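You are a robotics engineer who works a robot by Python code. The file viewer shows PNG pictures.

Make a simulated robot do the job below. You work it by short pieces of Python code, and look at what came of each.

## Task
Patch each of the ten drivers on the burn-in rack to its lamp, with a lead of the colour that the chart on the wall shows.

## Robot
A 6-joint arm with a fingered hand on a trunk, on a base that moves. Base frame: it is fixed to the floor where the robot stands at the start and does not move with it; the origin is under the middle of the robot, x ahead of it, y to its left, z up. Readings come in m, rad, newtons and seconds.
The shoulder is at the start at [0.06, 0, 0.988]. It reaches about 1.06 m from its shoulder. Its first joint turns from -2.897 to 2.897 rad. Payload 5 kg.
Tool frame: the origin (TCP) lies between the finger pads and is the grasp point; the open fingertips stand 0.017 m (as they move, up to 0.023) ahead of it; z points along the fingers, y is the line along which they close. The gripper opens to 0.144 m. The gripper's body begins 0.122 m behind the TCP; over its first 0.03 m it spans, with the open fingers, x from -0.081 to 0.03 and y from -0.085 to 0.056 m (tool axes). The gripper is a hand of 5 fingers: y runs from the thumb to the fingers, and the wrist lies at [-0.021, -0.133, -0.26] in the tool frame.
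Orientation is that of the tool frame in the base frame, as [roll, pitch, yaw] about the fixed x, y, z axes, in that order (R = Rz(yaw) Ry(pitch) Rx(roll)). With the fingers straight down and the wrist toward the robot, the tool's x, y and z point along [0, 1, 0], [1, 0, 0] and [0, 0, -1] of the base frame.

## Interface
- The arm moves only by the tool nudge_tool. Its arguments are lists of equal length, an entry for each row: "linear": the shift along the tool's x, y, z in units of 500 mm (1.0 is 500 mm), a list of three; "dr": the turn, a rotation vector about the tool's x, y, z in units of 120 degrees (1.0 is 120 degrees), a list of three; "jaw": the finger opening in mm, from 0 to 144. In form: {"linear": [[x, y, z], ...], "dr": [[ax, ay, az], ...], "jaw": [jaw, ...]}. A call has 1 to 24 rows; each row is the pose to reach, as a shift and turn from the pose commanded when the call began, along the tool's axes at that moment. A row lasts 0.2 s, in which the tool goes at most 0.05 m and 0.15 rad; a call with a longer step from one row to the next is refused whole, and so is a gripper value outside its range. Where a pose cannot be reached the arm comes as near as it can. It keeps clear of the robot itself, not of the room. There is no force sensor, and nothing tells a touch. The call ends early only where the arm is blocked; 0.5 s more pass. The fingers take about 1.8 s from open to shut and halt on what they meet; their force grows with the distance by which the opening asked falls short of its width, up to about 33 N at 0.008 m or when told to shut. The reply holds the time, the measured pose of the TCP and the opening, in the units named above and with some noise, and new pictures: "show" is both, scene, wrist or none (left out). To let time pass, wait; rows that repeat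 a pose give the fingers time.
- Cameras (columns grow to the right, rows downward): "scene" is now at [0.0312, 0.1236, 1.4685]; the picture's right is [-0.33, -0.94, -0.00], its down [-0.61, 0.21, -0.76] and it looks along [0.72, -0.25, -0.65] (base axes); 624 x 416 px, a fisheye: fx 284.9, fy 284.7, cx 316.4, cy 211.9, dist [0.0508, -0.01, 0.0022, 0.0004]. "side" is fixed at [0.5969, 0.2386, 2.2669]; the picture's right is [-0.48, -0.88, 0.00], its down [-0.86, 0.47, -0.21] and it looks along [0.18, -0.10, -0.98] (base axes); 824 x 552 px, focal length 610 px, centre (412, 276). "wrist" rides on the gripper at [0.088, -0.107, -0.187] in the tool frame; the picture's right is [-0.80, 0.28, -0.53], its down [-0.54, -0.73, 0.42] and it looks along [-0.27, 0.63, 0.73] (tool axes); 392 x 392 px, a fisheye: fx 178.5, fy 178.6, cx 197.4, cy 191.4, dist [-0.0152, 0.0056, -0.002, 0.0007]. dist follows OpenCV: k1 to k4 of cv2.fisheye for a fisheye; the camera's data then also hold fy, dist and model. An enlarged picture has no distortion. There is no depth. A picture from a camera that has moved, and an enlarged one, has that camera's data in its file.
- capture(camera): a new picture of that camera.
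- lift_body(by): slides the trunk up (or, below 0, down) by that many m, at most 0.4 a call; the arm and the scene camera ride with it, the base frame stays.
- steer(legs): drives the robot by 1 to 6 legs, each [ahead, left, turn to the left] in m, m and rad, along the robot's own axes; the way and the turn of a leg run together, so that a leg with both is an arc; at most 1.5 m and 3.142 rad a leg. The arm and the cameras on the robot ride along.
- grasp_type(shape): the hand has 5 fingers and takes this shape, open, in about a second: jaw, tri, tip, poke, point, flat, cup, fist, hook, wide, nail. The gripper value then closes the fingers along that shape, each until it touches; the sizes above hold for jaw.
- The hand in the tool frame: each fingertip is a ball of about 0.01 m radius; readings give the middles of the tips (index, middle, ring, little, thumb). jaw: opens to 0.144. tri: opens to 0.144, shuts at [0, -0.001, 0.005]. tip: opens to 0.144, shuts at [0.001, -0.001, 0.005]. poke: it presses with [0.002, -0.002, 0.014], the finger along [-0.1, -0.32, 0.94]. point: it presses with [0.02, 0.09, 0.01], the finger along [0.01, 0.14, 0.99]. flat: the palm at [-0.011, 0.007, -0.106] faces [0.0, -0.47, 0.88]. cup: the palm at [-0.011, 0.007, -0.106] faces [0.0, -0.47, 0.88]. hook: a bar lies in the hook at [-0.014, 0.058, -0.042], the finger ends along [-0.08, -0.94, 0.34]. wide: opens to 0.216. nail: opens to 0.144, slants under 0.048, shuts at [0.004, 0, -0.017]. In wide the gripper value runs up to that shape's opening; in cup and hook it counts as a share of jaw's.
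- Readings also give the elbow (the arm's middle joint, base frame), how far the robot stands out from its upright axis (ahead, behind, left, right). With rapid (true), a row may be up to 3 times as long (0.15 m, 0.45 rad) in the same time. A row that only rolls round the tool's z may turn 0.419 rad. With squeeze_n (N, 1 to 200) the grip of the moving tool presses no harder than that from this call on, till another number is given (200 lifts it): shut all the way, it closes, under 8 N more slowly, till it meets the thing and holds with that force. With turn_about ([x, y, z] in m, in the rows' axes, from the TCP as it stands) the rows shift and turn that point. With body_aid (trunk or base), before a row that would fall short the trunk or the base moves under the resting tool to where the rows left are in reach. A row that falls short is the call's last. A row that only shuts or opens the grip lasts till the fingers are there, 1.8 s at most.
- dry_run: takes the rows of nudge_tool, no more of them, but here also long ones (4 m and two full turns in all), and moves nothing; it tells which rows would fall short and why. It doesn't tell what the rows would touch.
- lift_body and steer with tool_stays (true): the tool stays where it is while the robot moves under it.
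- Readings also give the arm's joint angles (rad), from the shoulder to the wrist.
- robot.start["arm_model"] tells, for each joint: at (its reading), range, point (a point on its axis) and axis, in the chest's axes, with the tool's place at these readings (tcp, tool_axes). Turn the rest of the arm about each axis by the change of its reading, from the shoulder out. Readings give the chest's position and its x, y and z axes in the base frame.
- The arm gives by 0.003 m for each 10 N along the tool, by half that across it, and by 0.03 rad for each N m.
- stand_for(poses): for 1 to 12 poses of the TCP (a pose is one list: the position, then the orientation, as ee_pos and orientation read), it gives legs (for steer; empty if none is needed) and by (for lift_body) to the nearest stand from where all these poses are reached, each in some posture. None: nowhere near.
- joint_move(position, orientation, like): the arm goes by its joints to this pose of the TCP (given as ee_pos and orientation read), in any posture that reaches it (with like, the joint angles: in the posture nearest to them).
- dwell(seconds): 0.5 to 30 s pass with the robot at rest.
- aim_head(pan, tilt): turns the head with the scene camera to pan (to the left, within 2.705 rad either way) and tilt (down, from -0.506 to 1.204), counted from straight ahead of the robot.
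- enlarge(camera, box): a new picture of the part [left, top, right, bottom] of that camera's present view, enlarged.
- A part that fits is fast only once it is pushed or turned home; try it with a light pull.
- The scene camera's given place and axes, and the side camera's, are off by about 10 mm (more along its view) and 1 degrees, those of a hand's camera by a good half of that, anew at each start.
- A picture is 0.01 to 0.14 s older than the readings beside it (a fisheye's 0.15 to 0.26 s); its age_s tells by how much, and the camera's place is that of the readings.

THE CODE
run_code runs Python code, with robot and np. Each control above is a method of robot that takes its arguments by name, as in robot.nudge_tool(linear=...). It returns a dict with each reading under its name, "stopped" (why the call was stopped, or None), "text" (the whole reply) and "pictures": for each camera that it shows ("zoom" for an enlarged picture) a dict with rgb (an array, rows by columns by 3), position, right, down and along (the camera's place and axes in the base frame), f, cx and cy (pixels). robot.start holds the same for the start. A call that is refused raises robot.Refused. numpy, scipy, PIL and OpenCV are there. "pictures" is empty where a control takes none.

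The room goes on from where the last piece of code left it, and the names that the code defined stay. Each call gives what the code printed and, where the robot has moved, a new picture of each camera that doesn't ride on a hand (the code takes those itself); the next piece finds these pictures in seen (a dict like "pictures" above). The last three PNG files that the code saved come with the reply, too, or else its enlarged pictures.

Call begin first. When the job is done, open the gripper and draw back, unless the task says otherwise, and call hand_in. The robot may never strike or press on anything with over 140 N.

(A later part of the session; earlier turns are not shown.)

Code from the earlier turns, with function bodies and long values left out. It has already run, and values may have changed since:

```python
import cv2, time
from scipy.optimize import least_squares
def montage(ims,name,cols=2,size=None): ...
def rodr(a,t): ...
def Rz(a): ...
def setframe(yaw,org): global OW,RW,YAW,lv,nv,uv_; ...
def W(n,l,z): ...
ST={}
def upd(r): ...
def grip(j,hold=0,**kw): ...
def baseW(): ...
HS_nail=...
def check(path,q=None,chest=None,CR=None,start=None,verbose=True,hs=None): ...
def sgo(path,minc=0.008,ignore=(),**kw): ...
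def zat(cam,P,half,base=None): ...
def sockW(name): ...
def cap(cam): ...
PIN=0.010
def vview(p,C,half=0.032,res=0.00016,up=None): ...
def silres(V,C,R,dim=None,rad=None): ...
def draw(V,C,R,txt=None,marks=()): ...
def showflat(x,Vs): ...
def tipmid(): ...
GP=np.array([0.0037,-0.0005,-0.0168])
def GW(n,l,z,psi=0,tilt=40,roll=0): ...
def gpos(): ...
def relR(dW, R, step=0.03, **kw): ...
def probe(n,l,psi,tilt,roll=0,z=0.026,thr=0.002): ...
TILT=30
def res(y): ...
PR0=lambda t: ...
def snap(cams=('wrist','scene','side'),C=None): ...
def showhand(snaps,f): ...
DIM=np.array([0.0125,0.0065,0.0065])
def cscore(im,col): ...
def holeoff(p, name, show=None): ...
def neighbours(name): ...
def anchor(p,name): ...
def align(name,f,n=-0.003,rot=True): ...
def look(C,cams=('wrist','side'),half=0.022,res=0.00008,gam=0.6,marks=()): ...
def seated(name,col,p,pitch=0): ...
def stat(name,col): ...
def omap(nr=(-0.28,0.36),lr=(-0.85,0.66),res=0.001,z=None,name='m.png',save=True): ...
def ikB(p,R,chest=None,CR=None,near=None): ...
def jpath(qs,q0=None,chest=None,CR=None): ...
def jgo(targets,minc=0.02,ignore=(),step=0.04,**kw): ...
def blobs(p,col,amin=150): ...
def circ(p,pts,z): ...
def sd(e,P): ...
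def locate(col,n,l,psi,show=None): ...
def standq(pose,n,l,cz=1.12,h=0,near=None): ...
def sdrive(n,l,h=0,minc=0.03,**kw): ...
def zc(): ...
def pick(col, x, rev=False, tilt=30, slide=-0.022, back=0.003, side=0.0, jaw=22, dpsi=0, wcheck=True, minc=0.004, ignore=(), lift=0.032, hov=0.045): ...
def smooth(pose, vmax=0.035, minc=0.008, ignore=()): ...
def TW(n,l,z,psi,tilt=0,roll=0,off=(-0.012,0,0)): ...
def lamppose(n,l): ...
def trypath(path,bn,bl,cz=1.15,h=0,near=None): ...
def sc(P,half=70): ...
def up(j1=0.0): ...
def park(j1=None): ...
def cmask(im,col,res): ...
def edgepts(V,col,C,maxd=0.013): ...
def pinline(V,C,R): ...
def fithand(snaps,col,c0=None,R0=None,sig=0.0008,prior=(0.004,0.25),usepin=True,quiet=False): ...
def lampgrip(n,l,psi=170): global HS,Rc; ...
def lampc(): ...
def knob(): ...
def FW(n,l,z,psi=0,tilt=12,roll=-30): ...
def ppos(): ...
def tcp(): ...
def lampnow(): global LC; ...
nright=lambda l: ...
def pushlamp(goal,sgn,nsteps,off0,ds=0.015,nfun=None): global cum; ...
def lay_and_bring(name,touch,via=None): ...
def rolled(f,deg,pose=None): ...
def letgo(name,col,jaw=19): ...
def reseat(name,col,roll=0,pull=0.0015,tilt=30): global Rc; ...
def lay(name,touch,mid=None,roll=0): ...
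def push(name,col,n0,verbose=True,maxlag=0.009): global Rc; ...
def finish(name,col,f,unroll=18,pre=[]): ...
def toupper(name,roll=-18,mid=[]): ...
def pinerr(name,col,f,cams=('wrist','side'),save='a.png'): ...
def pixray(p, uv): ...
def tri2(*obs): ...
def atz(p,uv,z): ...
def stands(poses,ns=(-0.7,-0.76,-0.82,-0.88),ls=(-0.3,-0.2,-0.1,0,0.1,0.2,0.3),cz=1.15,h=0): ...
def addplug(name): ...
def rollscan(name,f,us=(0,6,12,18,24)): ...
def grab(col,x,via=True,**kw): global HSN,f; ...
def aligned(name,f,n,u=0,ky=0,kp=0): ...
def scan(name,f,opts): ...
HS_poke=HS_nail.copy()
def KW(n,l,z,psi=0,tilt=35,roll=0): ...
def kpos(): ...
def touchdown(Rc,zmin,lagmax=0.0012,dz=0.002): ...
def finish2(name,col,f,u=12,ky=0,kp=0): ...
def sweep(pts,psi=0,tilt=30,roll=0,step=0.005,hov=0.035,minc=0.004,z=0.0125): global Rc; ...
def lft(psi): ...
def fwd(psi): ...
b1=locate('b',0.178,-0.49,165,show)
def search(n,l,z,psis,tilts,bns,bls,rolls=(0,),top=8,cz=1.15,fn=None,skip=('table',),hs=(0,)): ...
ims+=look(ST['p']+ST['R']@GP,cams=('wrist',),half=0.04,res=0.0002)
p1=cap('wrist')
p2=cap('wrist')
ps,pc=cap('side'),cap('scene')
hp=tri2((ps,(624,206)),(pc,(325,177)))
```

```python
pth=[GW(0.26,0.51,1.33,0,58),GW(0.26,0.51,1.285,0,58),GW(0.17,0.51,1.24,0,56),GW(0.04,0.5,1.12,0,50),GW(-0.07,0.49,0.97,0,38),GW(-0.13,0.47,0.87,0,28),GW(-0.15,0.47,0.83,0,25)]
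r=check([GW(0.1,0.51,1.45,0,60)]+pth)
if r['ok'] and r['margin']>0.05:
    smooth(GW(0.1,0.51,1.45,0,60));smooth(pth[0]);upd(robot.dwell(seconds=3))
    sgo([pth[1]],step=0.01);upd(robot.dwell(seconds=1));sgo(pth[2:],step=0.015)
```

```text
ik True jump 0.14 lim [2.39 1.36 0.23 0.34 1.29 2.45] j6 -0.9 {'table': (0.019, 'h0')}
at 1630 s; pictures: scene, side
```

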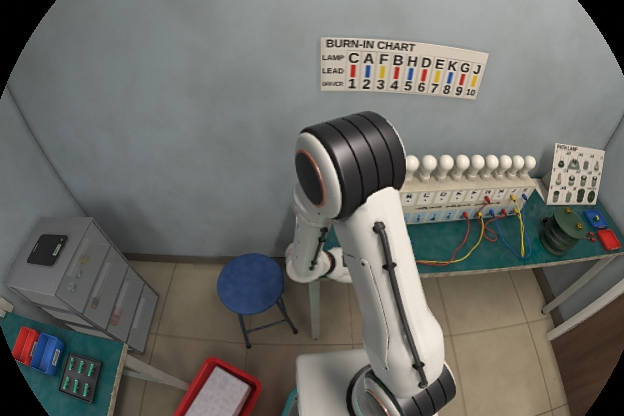

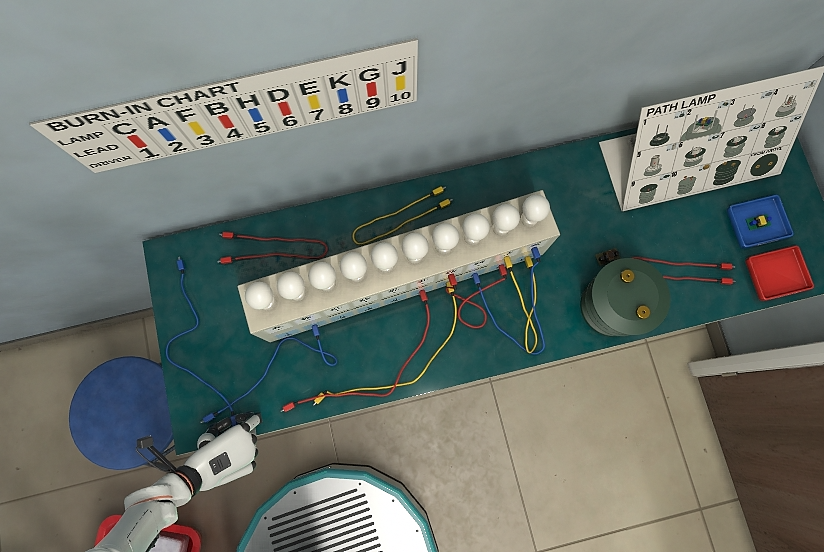

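```python
sgo([GW(-0.15,0.47,0.8145,0,25)],step=0.008,ignore=('table',))
grip(26,squeeze_n=8,hold=1)
sgo([GW(-0.15,0.47,0.87,0,25),GW(-0.12,0.5,0.99,0,35)],step=0.02,ignore=('table',))
show=[];x=locate('b',0.245,0.505,0,show);print(x)
sgo([GW(x[0]-0.05,x[1],0.95,x[3],32)])
ims=show+pick('b',x,tilt=31,slide=0,back=0.0045)
sn=snap(('wrist',));f=fithand(sn,'b');HSN=list(sn);ims+=showhand(sn,f)
montage(ims,'a.png',cols=3)
```

```text
[ 0.2501  0.5088  0.806  -1.0184  0.1121]
wrist-side diff mm [ 0.3 -2.3] 2.7 res 0.11
land 0.0125 down 0.0125 xy err [ 0.3 -0.6] rot [0.005 0.004 0.001]
gap 0.013 0.0074
in hand(1 views): ctr(a,left,up) [ 2.5  2.6 -1. ] roll,pitchdown,yawleft [-6.5  3.2  2.4] offs [] pins [(0.3, 5.4)]
at 1645 s; pictures: scene, side, a.png
```

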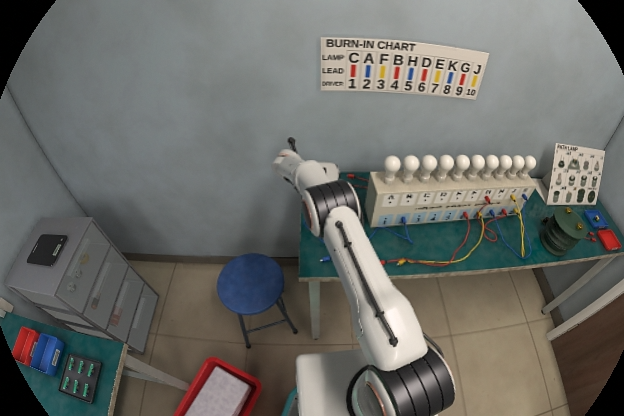

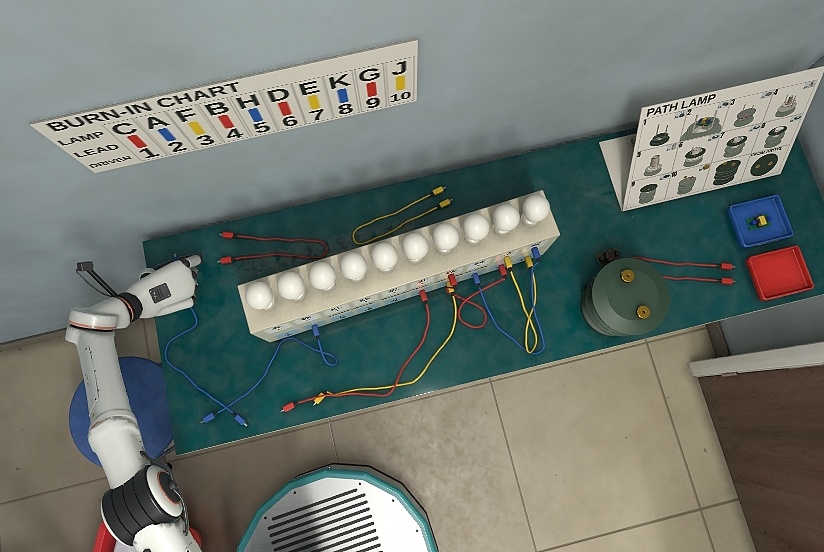

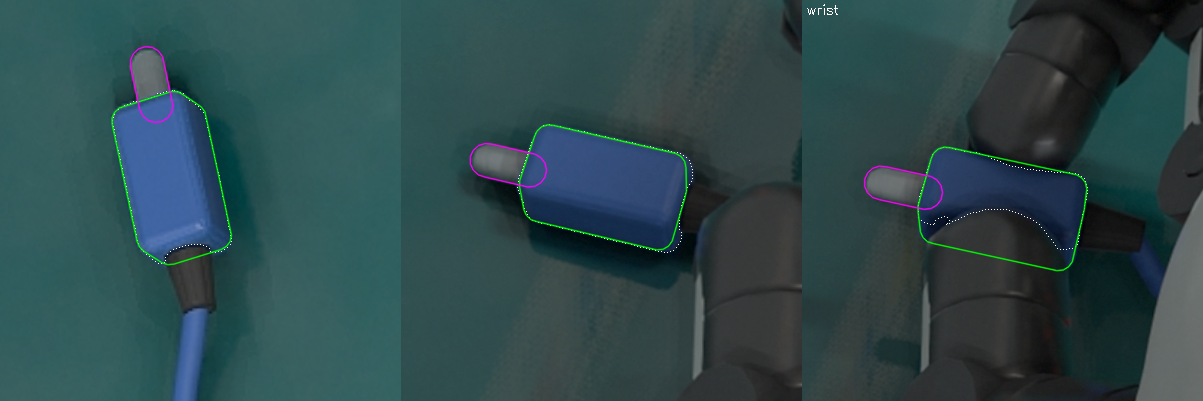

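```python
sgo([GW(0.2,0.5,0.95,0,35),GW(0.08,0.49,1.12,0,48),GW(-0.04,0.48,1.26,0,57),GW(-0.06,0.48,1.31,0,59)],step=0.018)
smooth(GW(-0.05,0.49,1.41,0,60));upd(robot.dwell(seconds=1))
sdrive(-0.80,0.24);upd(robot.dwell(seconds=3));print(gpos())
smooth(GW(-0.1,0.46,1.41,0,60));smooth(GW(0.035,0.52,1.40,0,60));upd(robot.dwell(seconds=4))
lay(5,(-0.01,0.52),roll=-16,mid=[GW(0.02,0.42,1.28,0,58),GW(-0.05,0.22,1.16,0,50)])
grip(0,hold=1,squeeze_n=33)
f,tip,_=pinerr(5,'b',f)
scan(5,f,[(0,0,0),(6,0,0),(12,0,0)])
```

```text
[-0.1908  0.2779  1.4093]
ik False jump 0.45 lim [2.18 1.09 0.2  0.25 1.02 2.83] j6 -1.69 {}
Traceback (most recent call last):
  File "code171", line 4, in <module>
    smooth(GW(-0.1,0.46,1.41,0,60));smooth(GW(0.035,0.52,1.40,0,60));upd(robot.dwell(seconds=4))
                                    ~~~~~~^^^^^^^^^^^^^^^^^^^^^^^^^^
  File "code56", line 5, in smooth
    if not c['ok'] or c['jump']>0.6 or bad: check([pose]);raise RuntimeError('unsafe smooth %s'%bad)
                                                          ^^^^^^^^^^^^^^^^^^^^^^^^^^^^^^^^^^^^^^^^^^
RuntimeError: unsafe smooth {}
at 1667 s; pictures: scene, side
```

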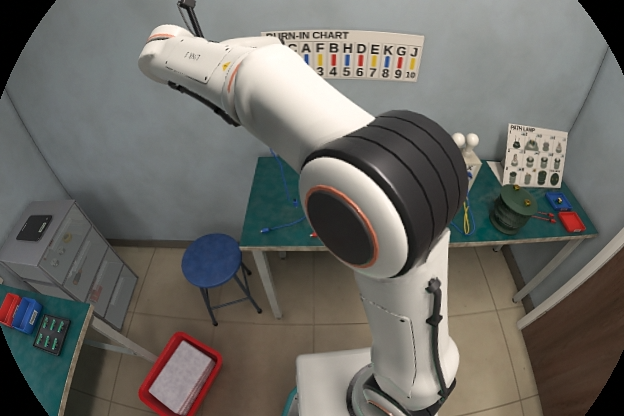

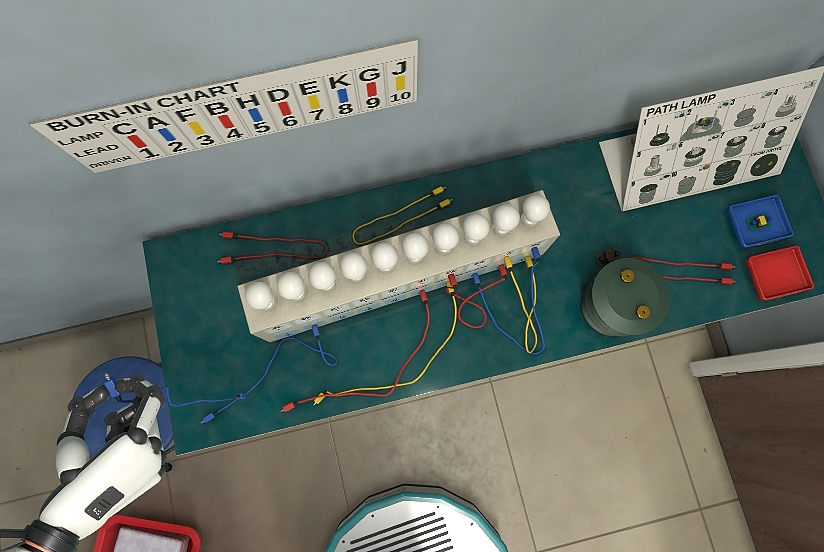

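```python
trypath([GW(0.03,0.52,1.40,0,60),GW(0.03,0.52,1.325,0,60),GW(0.02,0.42,1.28,0,58),GW(-0.05,0.22,1.16,0,50),GW(-0.09,0.037,0.99,0,35),GW(-0.02,0.037,0.85,0,30,-16)],-0.75,0.31)
sdrive(-0.75,0.31);upd(robot.dwell(seconds=3));print(gpos())
smooth(GW(0.03,0.52,1.39,0,60));upd(robot.dwell(seconds=4))
lay(5,(-0.015,0.52),roll=-16,mid=[GW(0.02,0.42,1.28,0,58),GW(-0.05,0.22,1.16,0,50)])
grip(0,hold=1,squeeze_n=33)
f,tip,_=pinerr(5,'b',f)
scan(5,f,[(0,0,0),(6,0,0),(12,0,0)])
```

```text
(-0.75, 0.31, 1.15) [-0.6   0.47  1.07  2.48 -1.62  0.02] ik True jump 0.09 lim [2.26 1.17 0.46 0.38 1.25 2.74] j6 -0.52 {'table': (0.037, 'h4'), 'rack': (0.009, 'h0'), 'bulbs': (0.032, 'h25'), 'p6': (0.02, 'h1')}
[-0.048   0.5295  1.4103]
in hand(2 views): ctr(a,left,up) [ 1.5  0.9 -2.2] roll,pitchdown,yawleft [1.7 1.5 3.8] offs [ 0.1 -0.3] pins [(-0.4, 5.9), (0.1, 9.1)]
anchored tip rel. hole (n,l,z) mm [-12.5   0.7  -0.2] axis yaw/pitch-up deg [ 3.5 -2.2]
(0, 0, 0) {'rack': (0.004, 'h5')}
(6, 0, 0) {'rack': (0.004, 'h5'), 'p6': (0.016, 'h1')}
(12, 0, 0) {'rack': (0.004, 'h5'), 'p6': (0.012, 'h1')}
at 1702 s; pictures: scene, side, a.png
```

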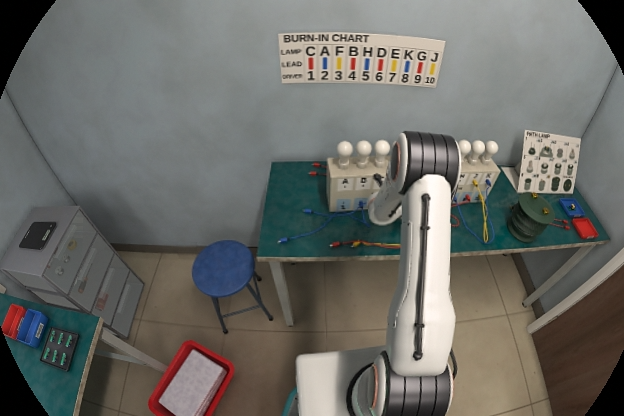

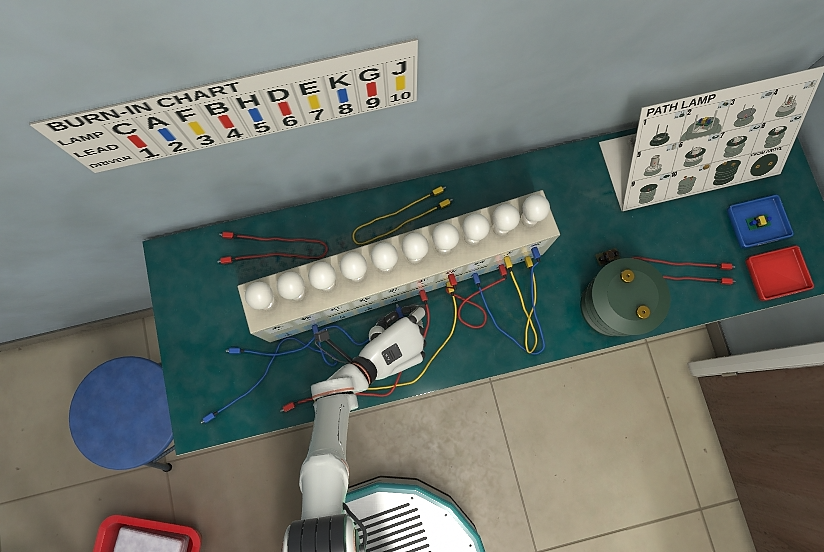

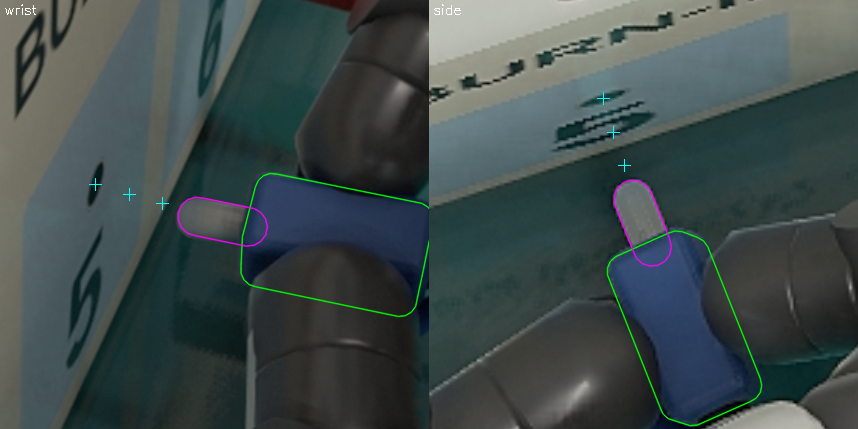

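```python
ok=finish2(5,'b',f,8,0,0);print(ok)
if ok:
    sgo([GW(-0.12,0.05,1.05,0,38)]);park(1.1)
    o=omap((-0.26,0.1),(-0.36,0.62),0.0007)
```

```text
5 cmd/lag/depth/yaw: 4.0/0.6/2.7/4 6.5/1.9/4.0/3 9.0/3.7/4.9/1 11.5/4.2/5.3/2 14.0/3.3/8.9/1 16.5/5.5/9.7/1 18.3/7.1/9.8/0 10.2/-0.2/9.9/-0 
5 after release [ 9.7  0.5 -2.4  0.3]
True
at 1722 s; pictures: scene, side, b.png, m.png
```

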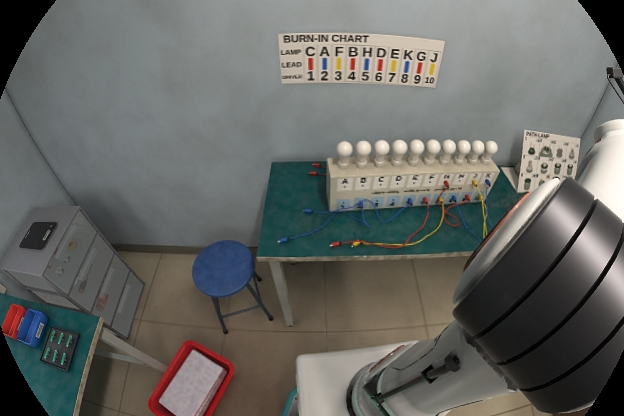

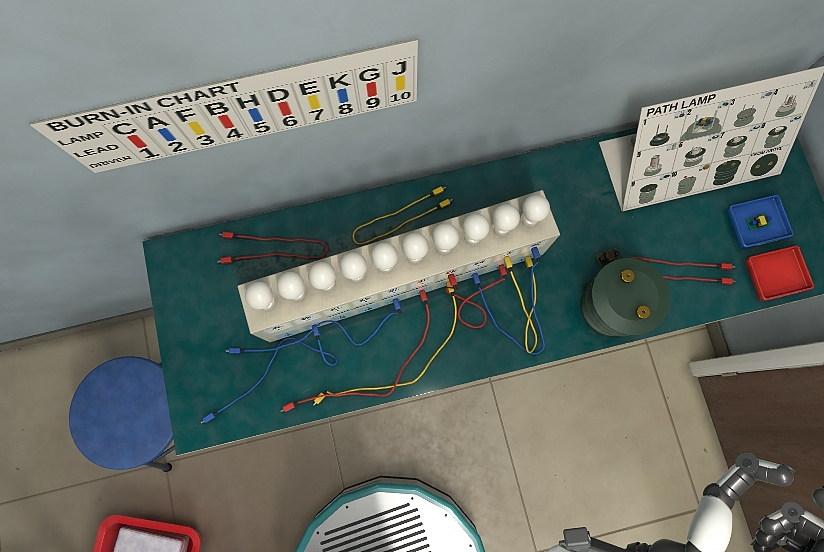

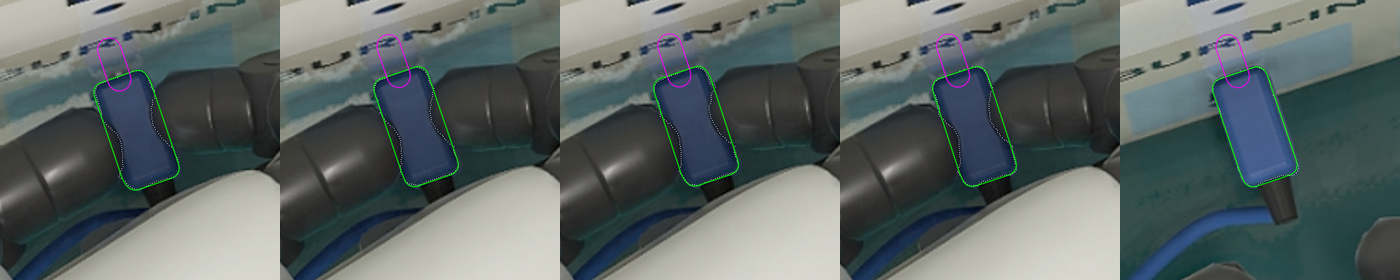

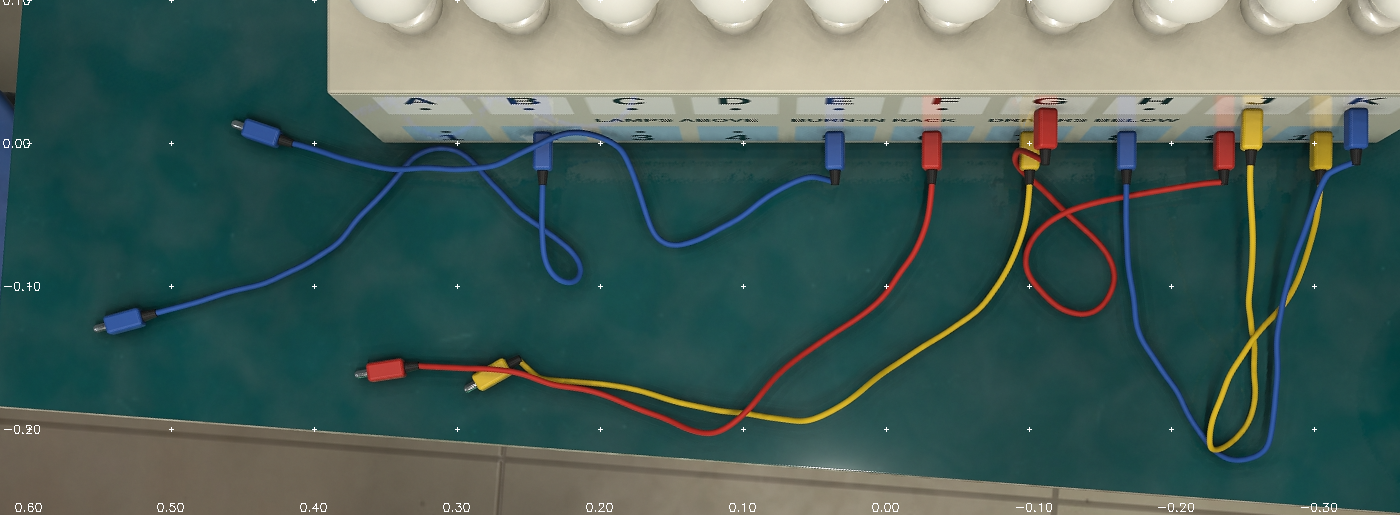

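```python
x=locate('b',0.007,0.436,72);print(x)
c=x[:2]-0.004*fwd(x[3])
r=search(c[0],c[1],0.811,[x[3]-15,x[3]-10,x[3]-5,x[3]],[24,27,30],[-0.75],[0.31],top=12)
```

```text
[ 0.0067  0.4365  0.806  71.3208  0.1308]
(np.float64(56.320829267246495), 30, 0, -0.75, 0.31, 0, 'rack', (-0.013, 'h14'), np.float64(0.4))
(np.float64(56.320829267246495), 27, 0, -0.75, 0.31, 0, 'rack', (-0.014, 'h14'), np.float64(0.36))
(np.float64(56.320829267246495), 24, 0, -0.75, 0.31, 0, 'rack', (-0.014, 'h14'), np.float64(0.33))
(np.float64(61.320829267246495), 30, 0, -0.75, 0.31, 0, 'rack', (-0.018, 'h14'), np.float64(0.38))
(np.float64(61.320829267246495), 27, 0, -0.75, 0.31, 0, 'rack', (-0.016, 'h14'), np.float64(0.33))
(np.float64(66.3208292672465), 30, 0, -0.75, 0.31, 0, 'rack', (-0.02, 'h19'), np.float64(0.38))
(np.float64(61.320829267246495), 24, 0, -0.75, 0.31, 0, 'rack', (-0.017, 'h19'), np.float64(0.29))
(np.float64(66.3208292672465), 27, 0, -0.75, 0.31, 0, 'rack', (-0.022, 'h19'), np.float64(0.32))
(np.float64(71.3208292672465), 30, 0, -0.75, 0.31, 0, 'rack', (-0.028, 'h19'), np.float64(0.38))
(np.float64(66.3208292672465), 24, 0, -0.75, 0.31, 0, 'rack', (-0.024, 'h19'), np.float64(0.26))
(np.float64(71.3208292672465), 27, 0, -0.75, 0.31, 0, 'rack', (-0.029, 'h19'), np.float64(0.32))
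(np.float64(71.3208292672465), 24, 0, -0.75, 0.31, 0, 'rack', (-0.028, 'h19'), np.float64(0.26))
at 1722 s; pictures: 2161_zoom.png
```

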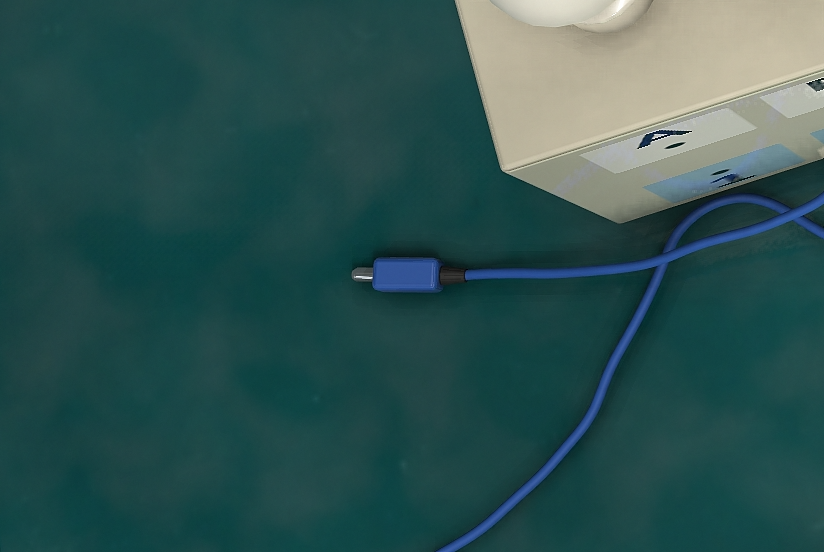

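```python
up(0.2);upd(robot.grasp_type(shape='poke'));HS=HS_poke
jgo([KW(-0.06,0.43,1.0,0,35,-8)])
sweep([(0.013,0.409),(-0.032,0.428)],psi=0,tilt=30,roll=-8,minc=0.006)
sgo([KW(-0.16,0.42,1.0,0,38)])
upd(robot.grasp_type(shape='nail'));HS=HS_nail;grip(22,squeeze_n=8)
o=omap((-0.2,0.1),(0.2,0.62),0.0005)
```

```text
sweep end [-0.0305  0.4285  0.0121]
at 1746 s; pictures: scene, side, m.png
```

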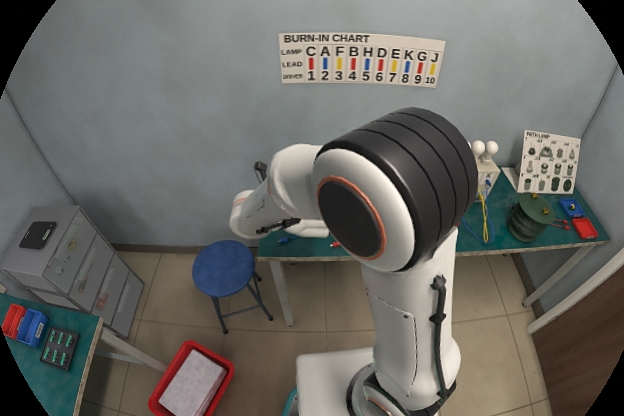

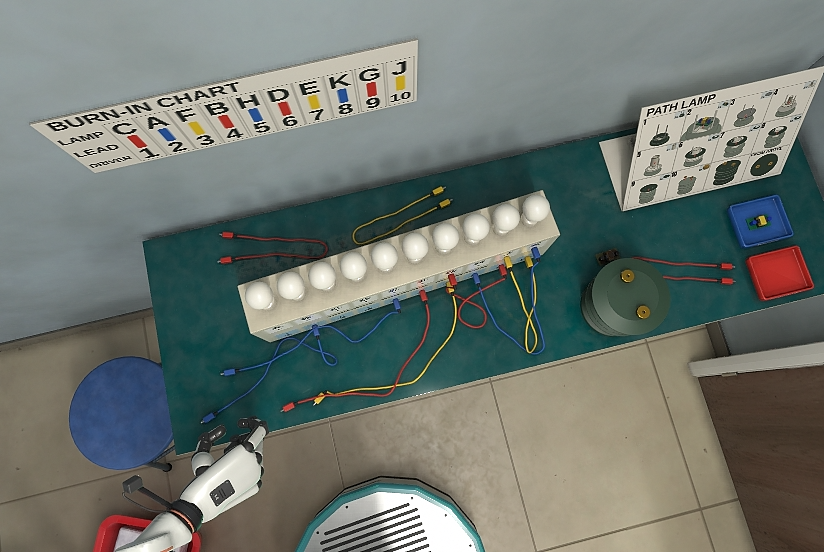

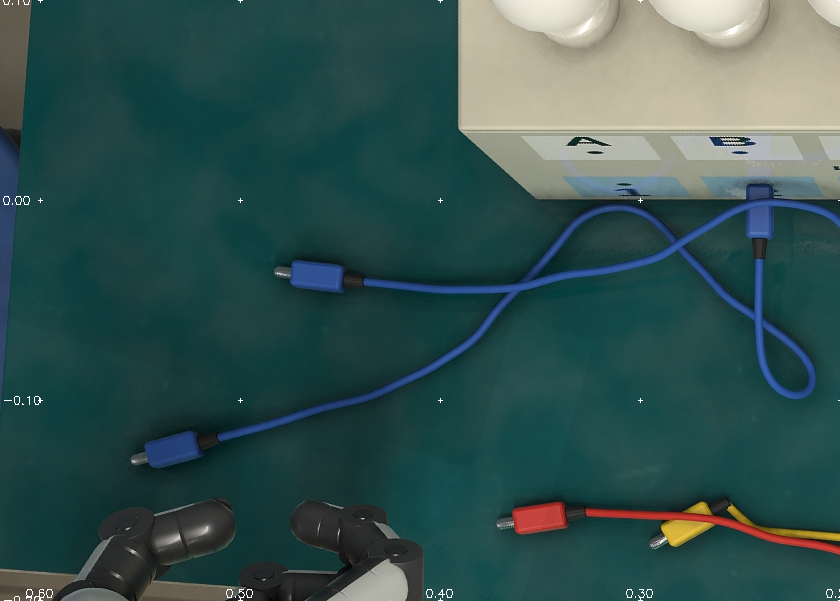

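```python
x=locate('b',-0.038,0.461,83);print(x)
c=x[:2]-0.004*fwd(x[3])
r=search(c[0],c[1],0.811,[x[3]-15,x[3]-10,x[3]-5,x[3]],[27,30],[-0.75],[0.31],top=12)
h=c-0.035*fwd(x[3]-8);r=search(h[0],h[1],0.845,[x[3]-8],[30],[-0.75],[0.31],top=12)
```

```text
[-0.0384  0.4604  0.806  83.4205  0.0868]
(np.float64(68.42048742450521), 27, 0, -0.75, 0.31, 0, 'rack', (0.021, 'h14'), np.float64(0.4))
(np.float64(68.42048742450521), 30, 0, -0.75, 0.31, 0, 'rack', (0.021, 'h14'), np.float64(0.46))
(np.float64(73.42048742450521), 27, 0, -0.75, 0.31, 0, 'rack', (0.017, 'h19'), np.float64(0.4))
(np.float64(73.42048742450521), 30, 0, -0.75, 0.31, 0, 'rack', (0.016, 'h19'), np.float64(0.46))
(np.float64(78.42048742450521), 27, 0, -0.75, 0.31, 0, 'rack', (0.01, 'h19'), np.float64(0.41))
(np.float64(78.42048742450521), 30, 0, -0.75, 0.31, 0, 'rack', (0.009, 'h19'), np.float64(0.47))
(np.float64(83.42048742450521), 27, 0, -0.75, 0.31, 0, 'rack', (0.005, 'h17'), np.float64(0.43))
(np.float64(83.42048742450521), 30, 0, -0.75, 0.31, 0, 'rack', (0.003, 'h19'), np.float64(0.5))
(np.float64(75.42048742450521), 30, 0, -0.75, 0.31, 0, 'rack', (0.006, 'h11'), np.float64(0.45))
at 1746 s; pictures: 2179_zoom.png
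```

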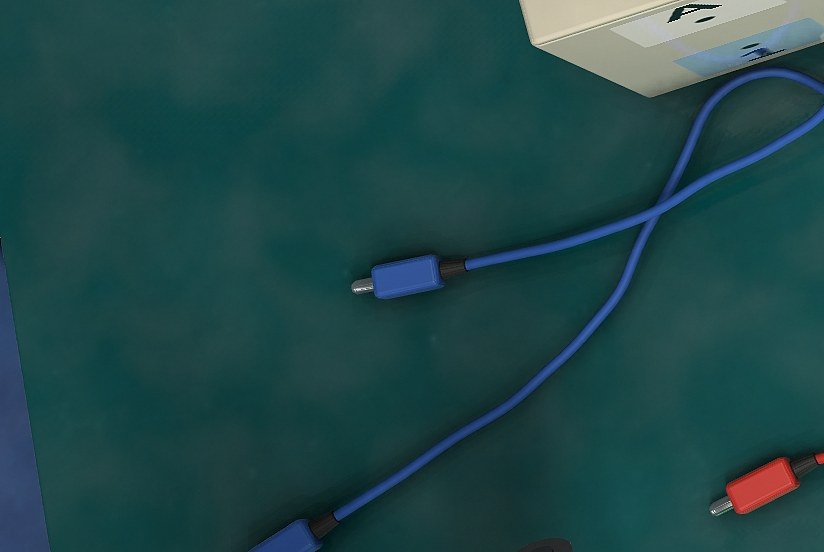

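```python
jgo([GW(-0.14,0.45,1.05,40,45),GW(-0.06,0.47,0.95,77,33)])
ims=pick('b',x,tilt=30,slide=0,back=0.0045,dpsi=-6,wcheck=False)
sn=snap(('wrist','side'));f=fithand(sn,'b');HSN=list(sn);ims+=showhand(sn,f)
montage(ims,'a.png',cols=3)
s=sockW('H')
trypath([GW(-0.12,0.2,1.02,10,40),GW(-0.12,s[1],1.02,0,38),GW(-0.02,s[1],s[2],0,30,6)],-0.75,0.31)
```

```text
land 0.0131 down 0.0121 xy err [ 0.2 -0.5] rot [ 0.002  0.004 -0.005]
gap 0.0157 0.0072
in hand(2 views): ctr(a,left,up) [ 3.   1.4 -0.3] roll,pitchdown,yawleft [-2.4 -2.4  7.9] offs [ 0.4 -0.9] pins [(0.5, 4.6), (-0.3, 9.4)]
(-0.75, 0.31, 1.15) [ 0.03  0.16  2.33  1.47 -0.61  0.27] ik True jump 0.32 lim [2.16 1.23 0.23 0.39 2.25 1.78] j6 -0.18 {'rack': (0.009, 'h0'), 'bulbs': (0.035, 'h0'), 'pJ': (0.005, 'h1'), 'pG': (0.01, 'h5')}
at 1761 s; pictures: scene, side, a.png
```

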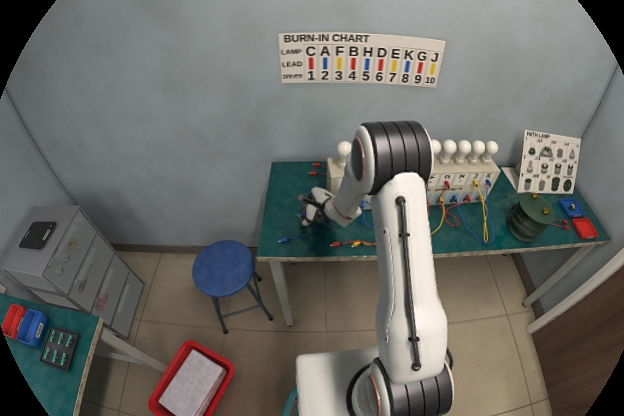

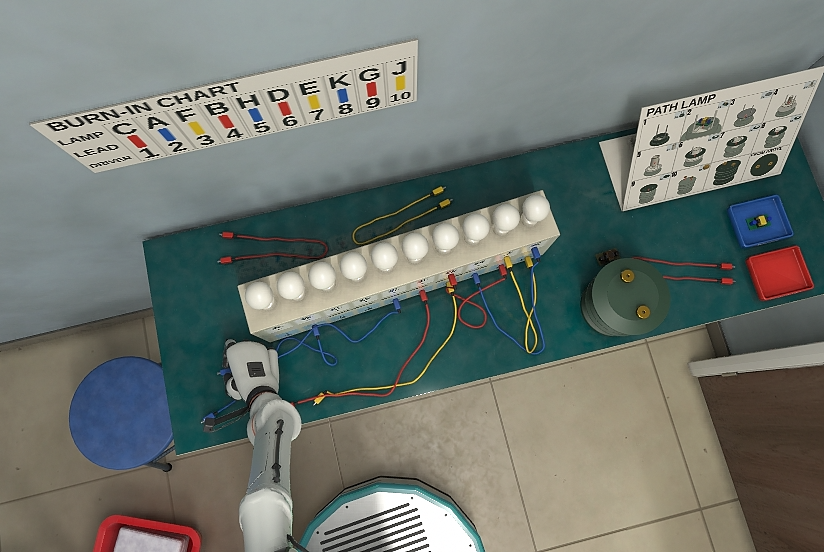

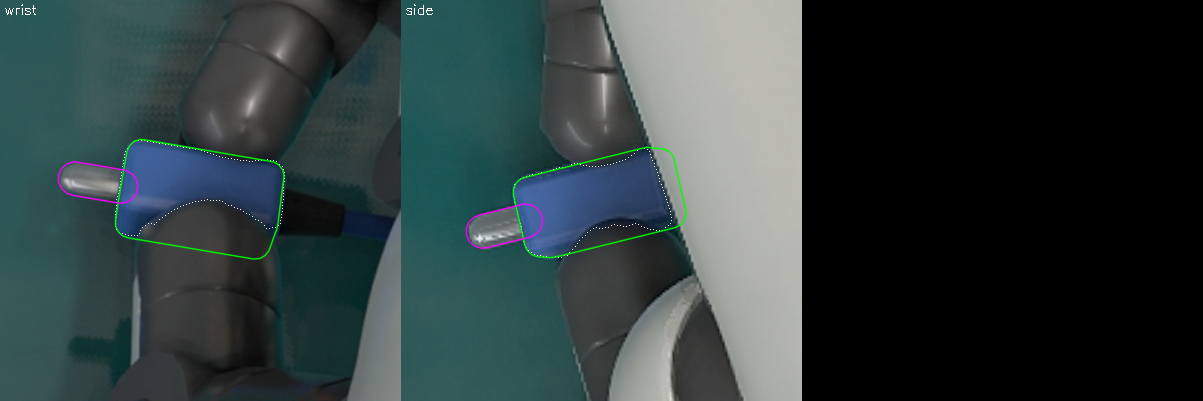

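```python
sgo([GW(-0.09,0.44,0.89,77,32)],step=0.015)
jgo([GW(-0.15,0.33,1.0,45,42),GW(-0.15,0.22,1.03,8,42)],step=0.02)
sdrive(-0.80,0.03);print(gpos())
s=sockW('F')
sgo([GW(-0.12,s[1],1.0,0,35),GW(-0.07,s[1],s[2]+0.015,0,TILT,-9),GW(-0.038,s[1],s[2]+0.003,0,TILT,-17)],step=0.015,minc=0.004)
grip(0,hold=1,squeeze_n=33)
f,tip,_=pinerr('F','b',f)
scan('H',f,[(14,0,0),(17,0,0),(20,0,0),(23,0,0)])
```

```text
[-0.2033 -0.0673  1.0277]
in hand(2 views): ctr(a,left,up) [ 5.1 -0.2 -1.4] roll,pitchdown,yawleft [-1.  -1.   6.4] offs [0.  0.1] pins [(0.4, 2.3), (0.4, 6.7)]
anchored tip rel. hole (n,l,z) mm [-10.1   3.4  -0.3] axis yaw/pitch-up deg [ 6.6 -1. ]
(14, 0, 0) {'rack': (0.005, 'h5'), 'pJ': (0.012, 'h1'), 'pG': (0.004, 'h5')}
(17, 0, 0) {'rack': (0.005, 'h5'), 'pJ': (0.01, 'h1'), 'pG': (0.006, 'h5')}
(20, 0, 0) {'rack': (0.005, 'h5'), 'pJ': (0.008, 'h1'), 'pG': (0.008, 'h5')}
(23, 0, 0) {'rack': (0.005, 'h5'), 'pJ': (0.007, 'h1'), 'pG': (0.011, 'h5')}
at 1776 s; pictures: scene, side, a.png
```

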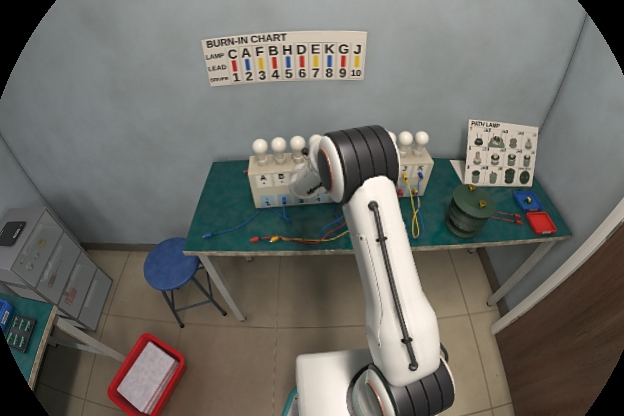

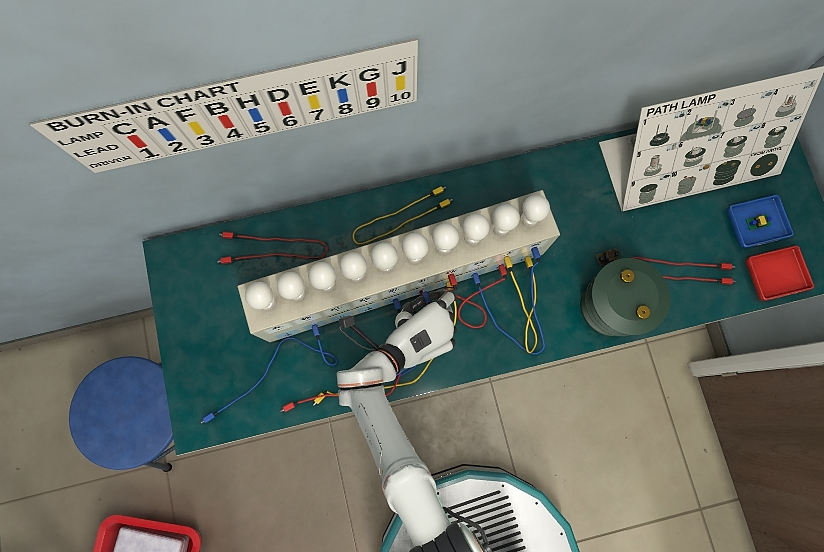

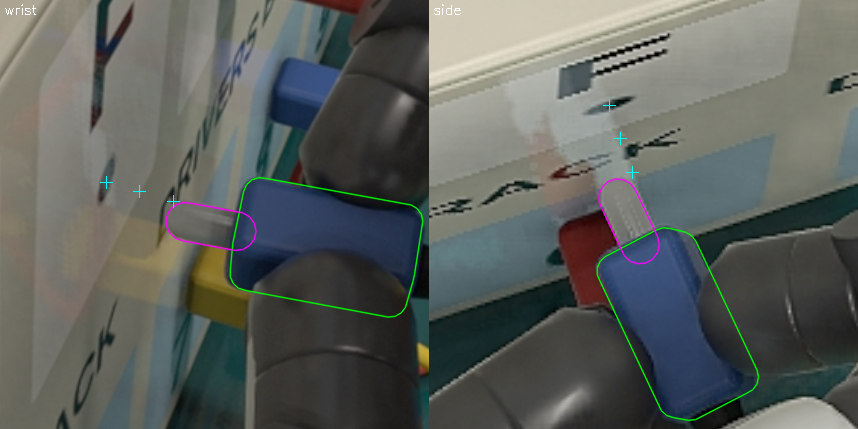

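```python
def sh(P,dW): return (P[0]+RW@np.array(dW,float),P[1])
pth=[sh(aligned('F',f,-0.045,10),[0,0,0.03]),sh(aligned('H',f,-0.045,19),[0,0,0.03]),aligned('H',f,-0.03,19),aligned('H',f,-0.008,19)]
check(pth);sgo(pth,step=0.012,minc=0.003)
f1=f;hs_=list(HSN)
f2,tip,_=pinerr('H','b',f);HSN=hs_
```

```text
ik True jump 0.09 lim [2.64 1.28 0.79 0.6  1.65 2.72] j6 -0.79 {'rack': (0.023, 'h5'), 'pJ': (0.013, 'h1'), 'pG': (0.008, 'h5')}
in hand(2 views): ctr(a,left,up) [ 5.9  1.1 -2.5] roll,pitchdown,yawleft [-9.5 -1.9  7.1] offs [ 0.1 -0.2] pins [(0.1, 6.7), (0.0, 7.7)]
anchored tip rel. hole (n,l,z) mm [-8.7  0.6  0.3] axis yaw/pitch-up deg [0.7 0.3]
at 1781 s; pictures: scene, side, a.png
```

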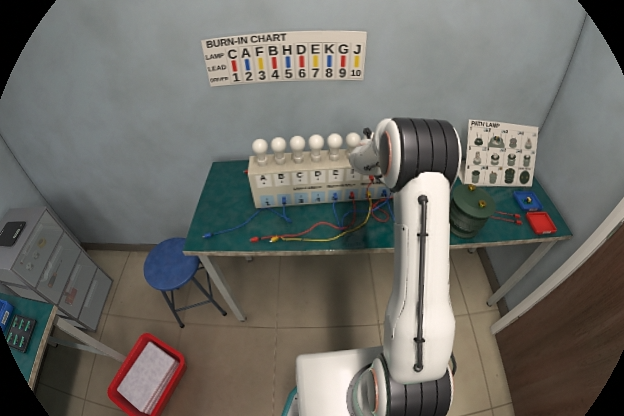

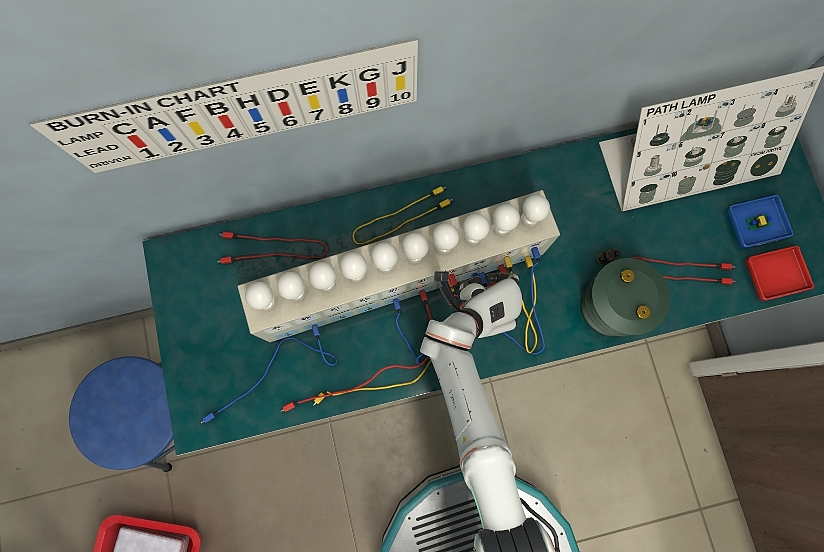

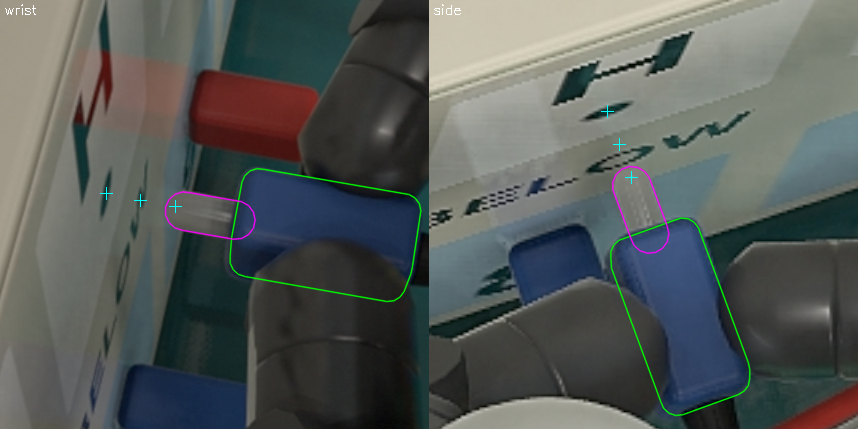

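```python
f=((f1[0]+f2[0])/2,f1[1])
ok=finish2('H','b',f,0,0,0);print(ok)
```

```text
H cmd/lag/depth/yaw: 4.0/0.7/1.6/0 6.5/1.1/3.0/2 9.0/1.2/4.0/2 11.5/3.4/5.1/1 14.0/2.6/7.7/1 16.5/3.2/9.4/-0 19.0/5.5/9.4/0 21.5/7.6/9.5/1 23.3/8.7/9.6/1 13.6/-0.8/9.7/0 
H after release [ -1.1 -37.1  44.4  -7. ]
True
at 1796 s; pictures: scene, side, b.png
```

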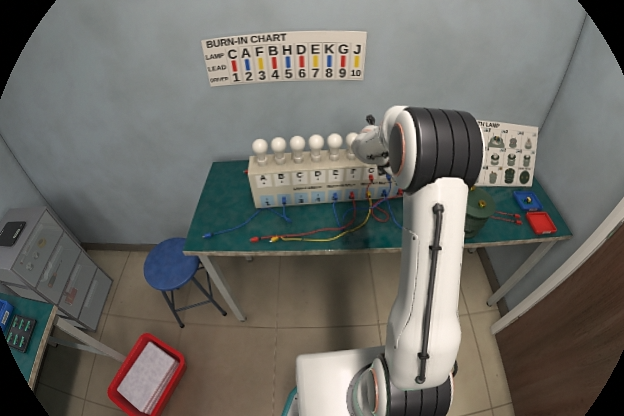

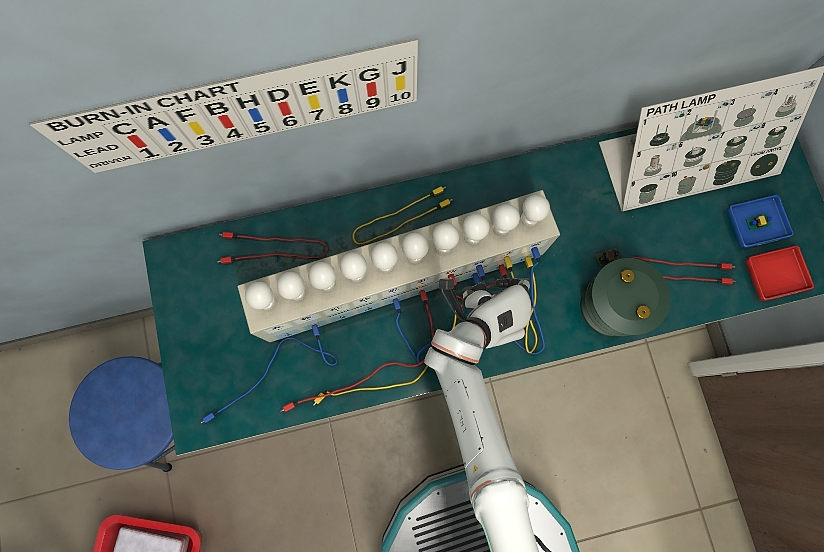

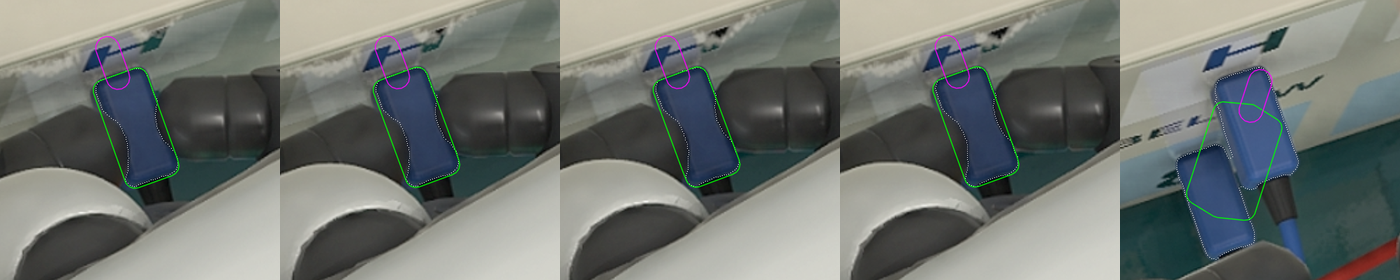

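```python
COL={1:'r',2:'b',3:'y',4:'r',5:'b',6:'r',7:'y',8:'b',9:'r',10:'y','C':'r','A':'b','F':'y','B':'r','H':'b','D':'r','E':'y','K':'b','G':'r','J':'y'}
def seated2(name,p=None):
    col=COL[name];S=W(*sockW(name));C=S-nv*0.014;p=p or zat('side',S,40);V=vview(p,C);V['pts']=edgepts(V,col,C,0.012)
    if V['pts'] is None: return None,V,(None,None)
    def pose(x):
        R=RW@Rz(x[1])@rodr(np.array([1.,0,0]),x[2]);return S+lv*x[3]+R[:,0]*(x[0]-PIN-DIM[0]),R
    x=np.array([0.0095,0,0,0]);allp=V['pts']
    for gate,sc in((0.002,0.0004),(0.001,0.0003)):
        V['pts']=allp;V['pts']=allp[np.abs(silres(V,*pose(x)))<gate]
        def res(x):
            e=silres(V,*pose(x))/sc;return np.r_[0.5*e/np.sqrt(1+e**2),x[1]/0.1,x[2]/0.3,x[3]/0.001]
        x=least_squares(res,x,x_scale=[1e-3,.05,.05,1e-3]).x
    return np.array([x[0]*1000,np.degrees(x[1]),np.degrees(x[2]),x[3]*1000]).round(1),V,pose(x)
sgo([GW(-0.13,-0.12,1.08,0,40)]);park(1.1)
ims=[]
for nm in (2,5,6,'G','H',9,'J',10,'K'):
    x,V,ps=seated2(nm);print(nm,x);ims.append(draw(V,*ps))
montage(ims,'b.png',cols=5,size=280)
o=omap((-0.28,0.1),(-0.36,0.62),0.0007)
```

```text
2 [ 9.6 -0.5  6.2  0.3]
5 [ 9.8  0.6 -1.   0.3]
6 [ 9.8 -0.2 -4.8  0.2]
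G [ 9.5 -3.6  7.5  0.4]
H [ 9.6 -0.2 -6.4  0.1]
9 [ 9.6 -0.2 -4.3  0.1]
J [  9.6  -1.7 -11.4   0. ]
10 [ 9.5 -1.  -1.8  0.1]
K [ 9.7 -0.3 -3.5  0. ]
at 1802 s; pictures: scene, side, b.png, m.png
```

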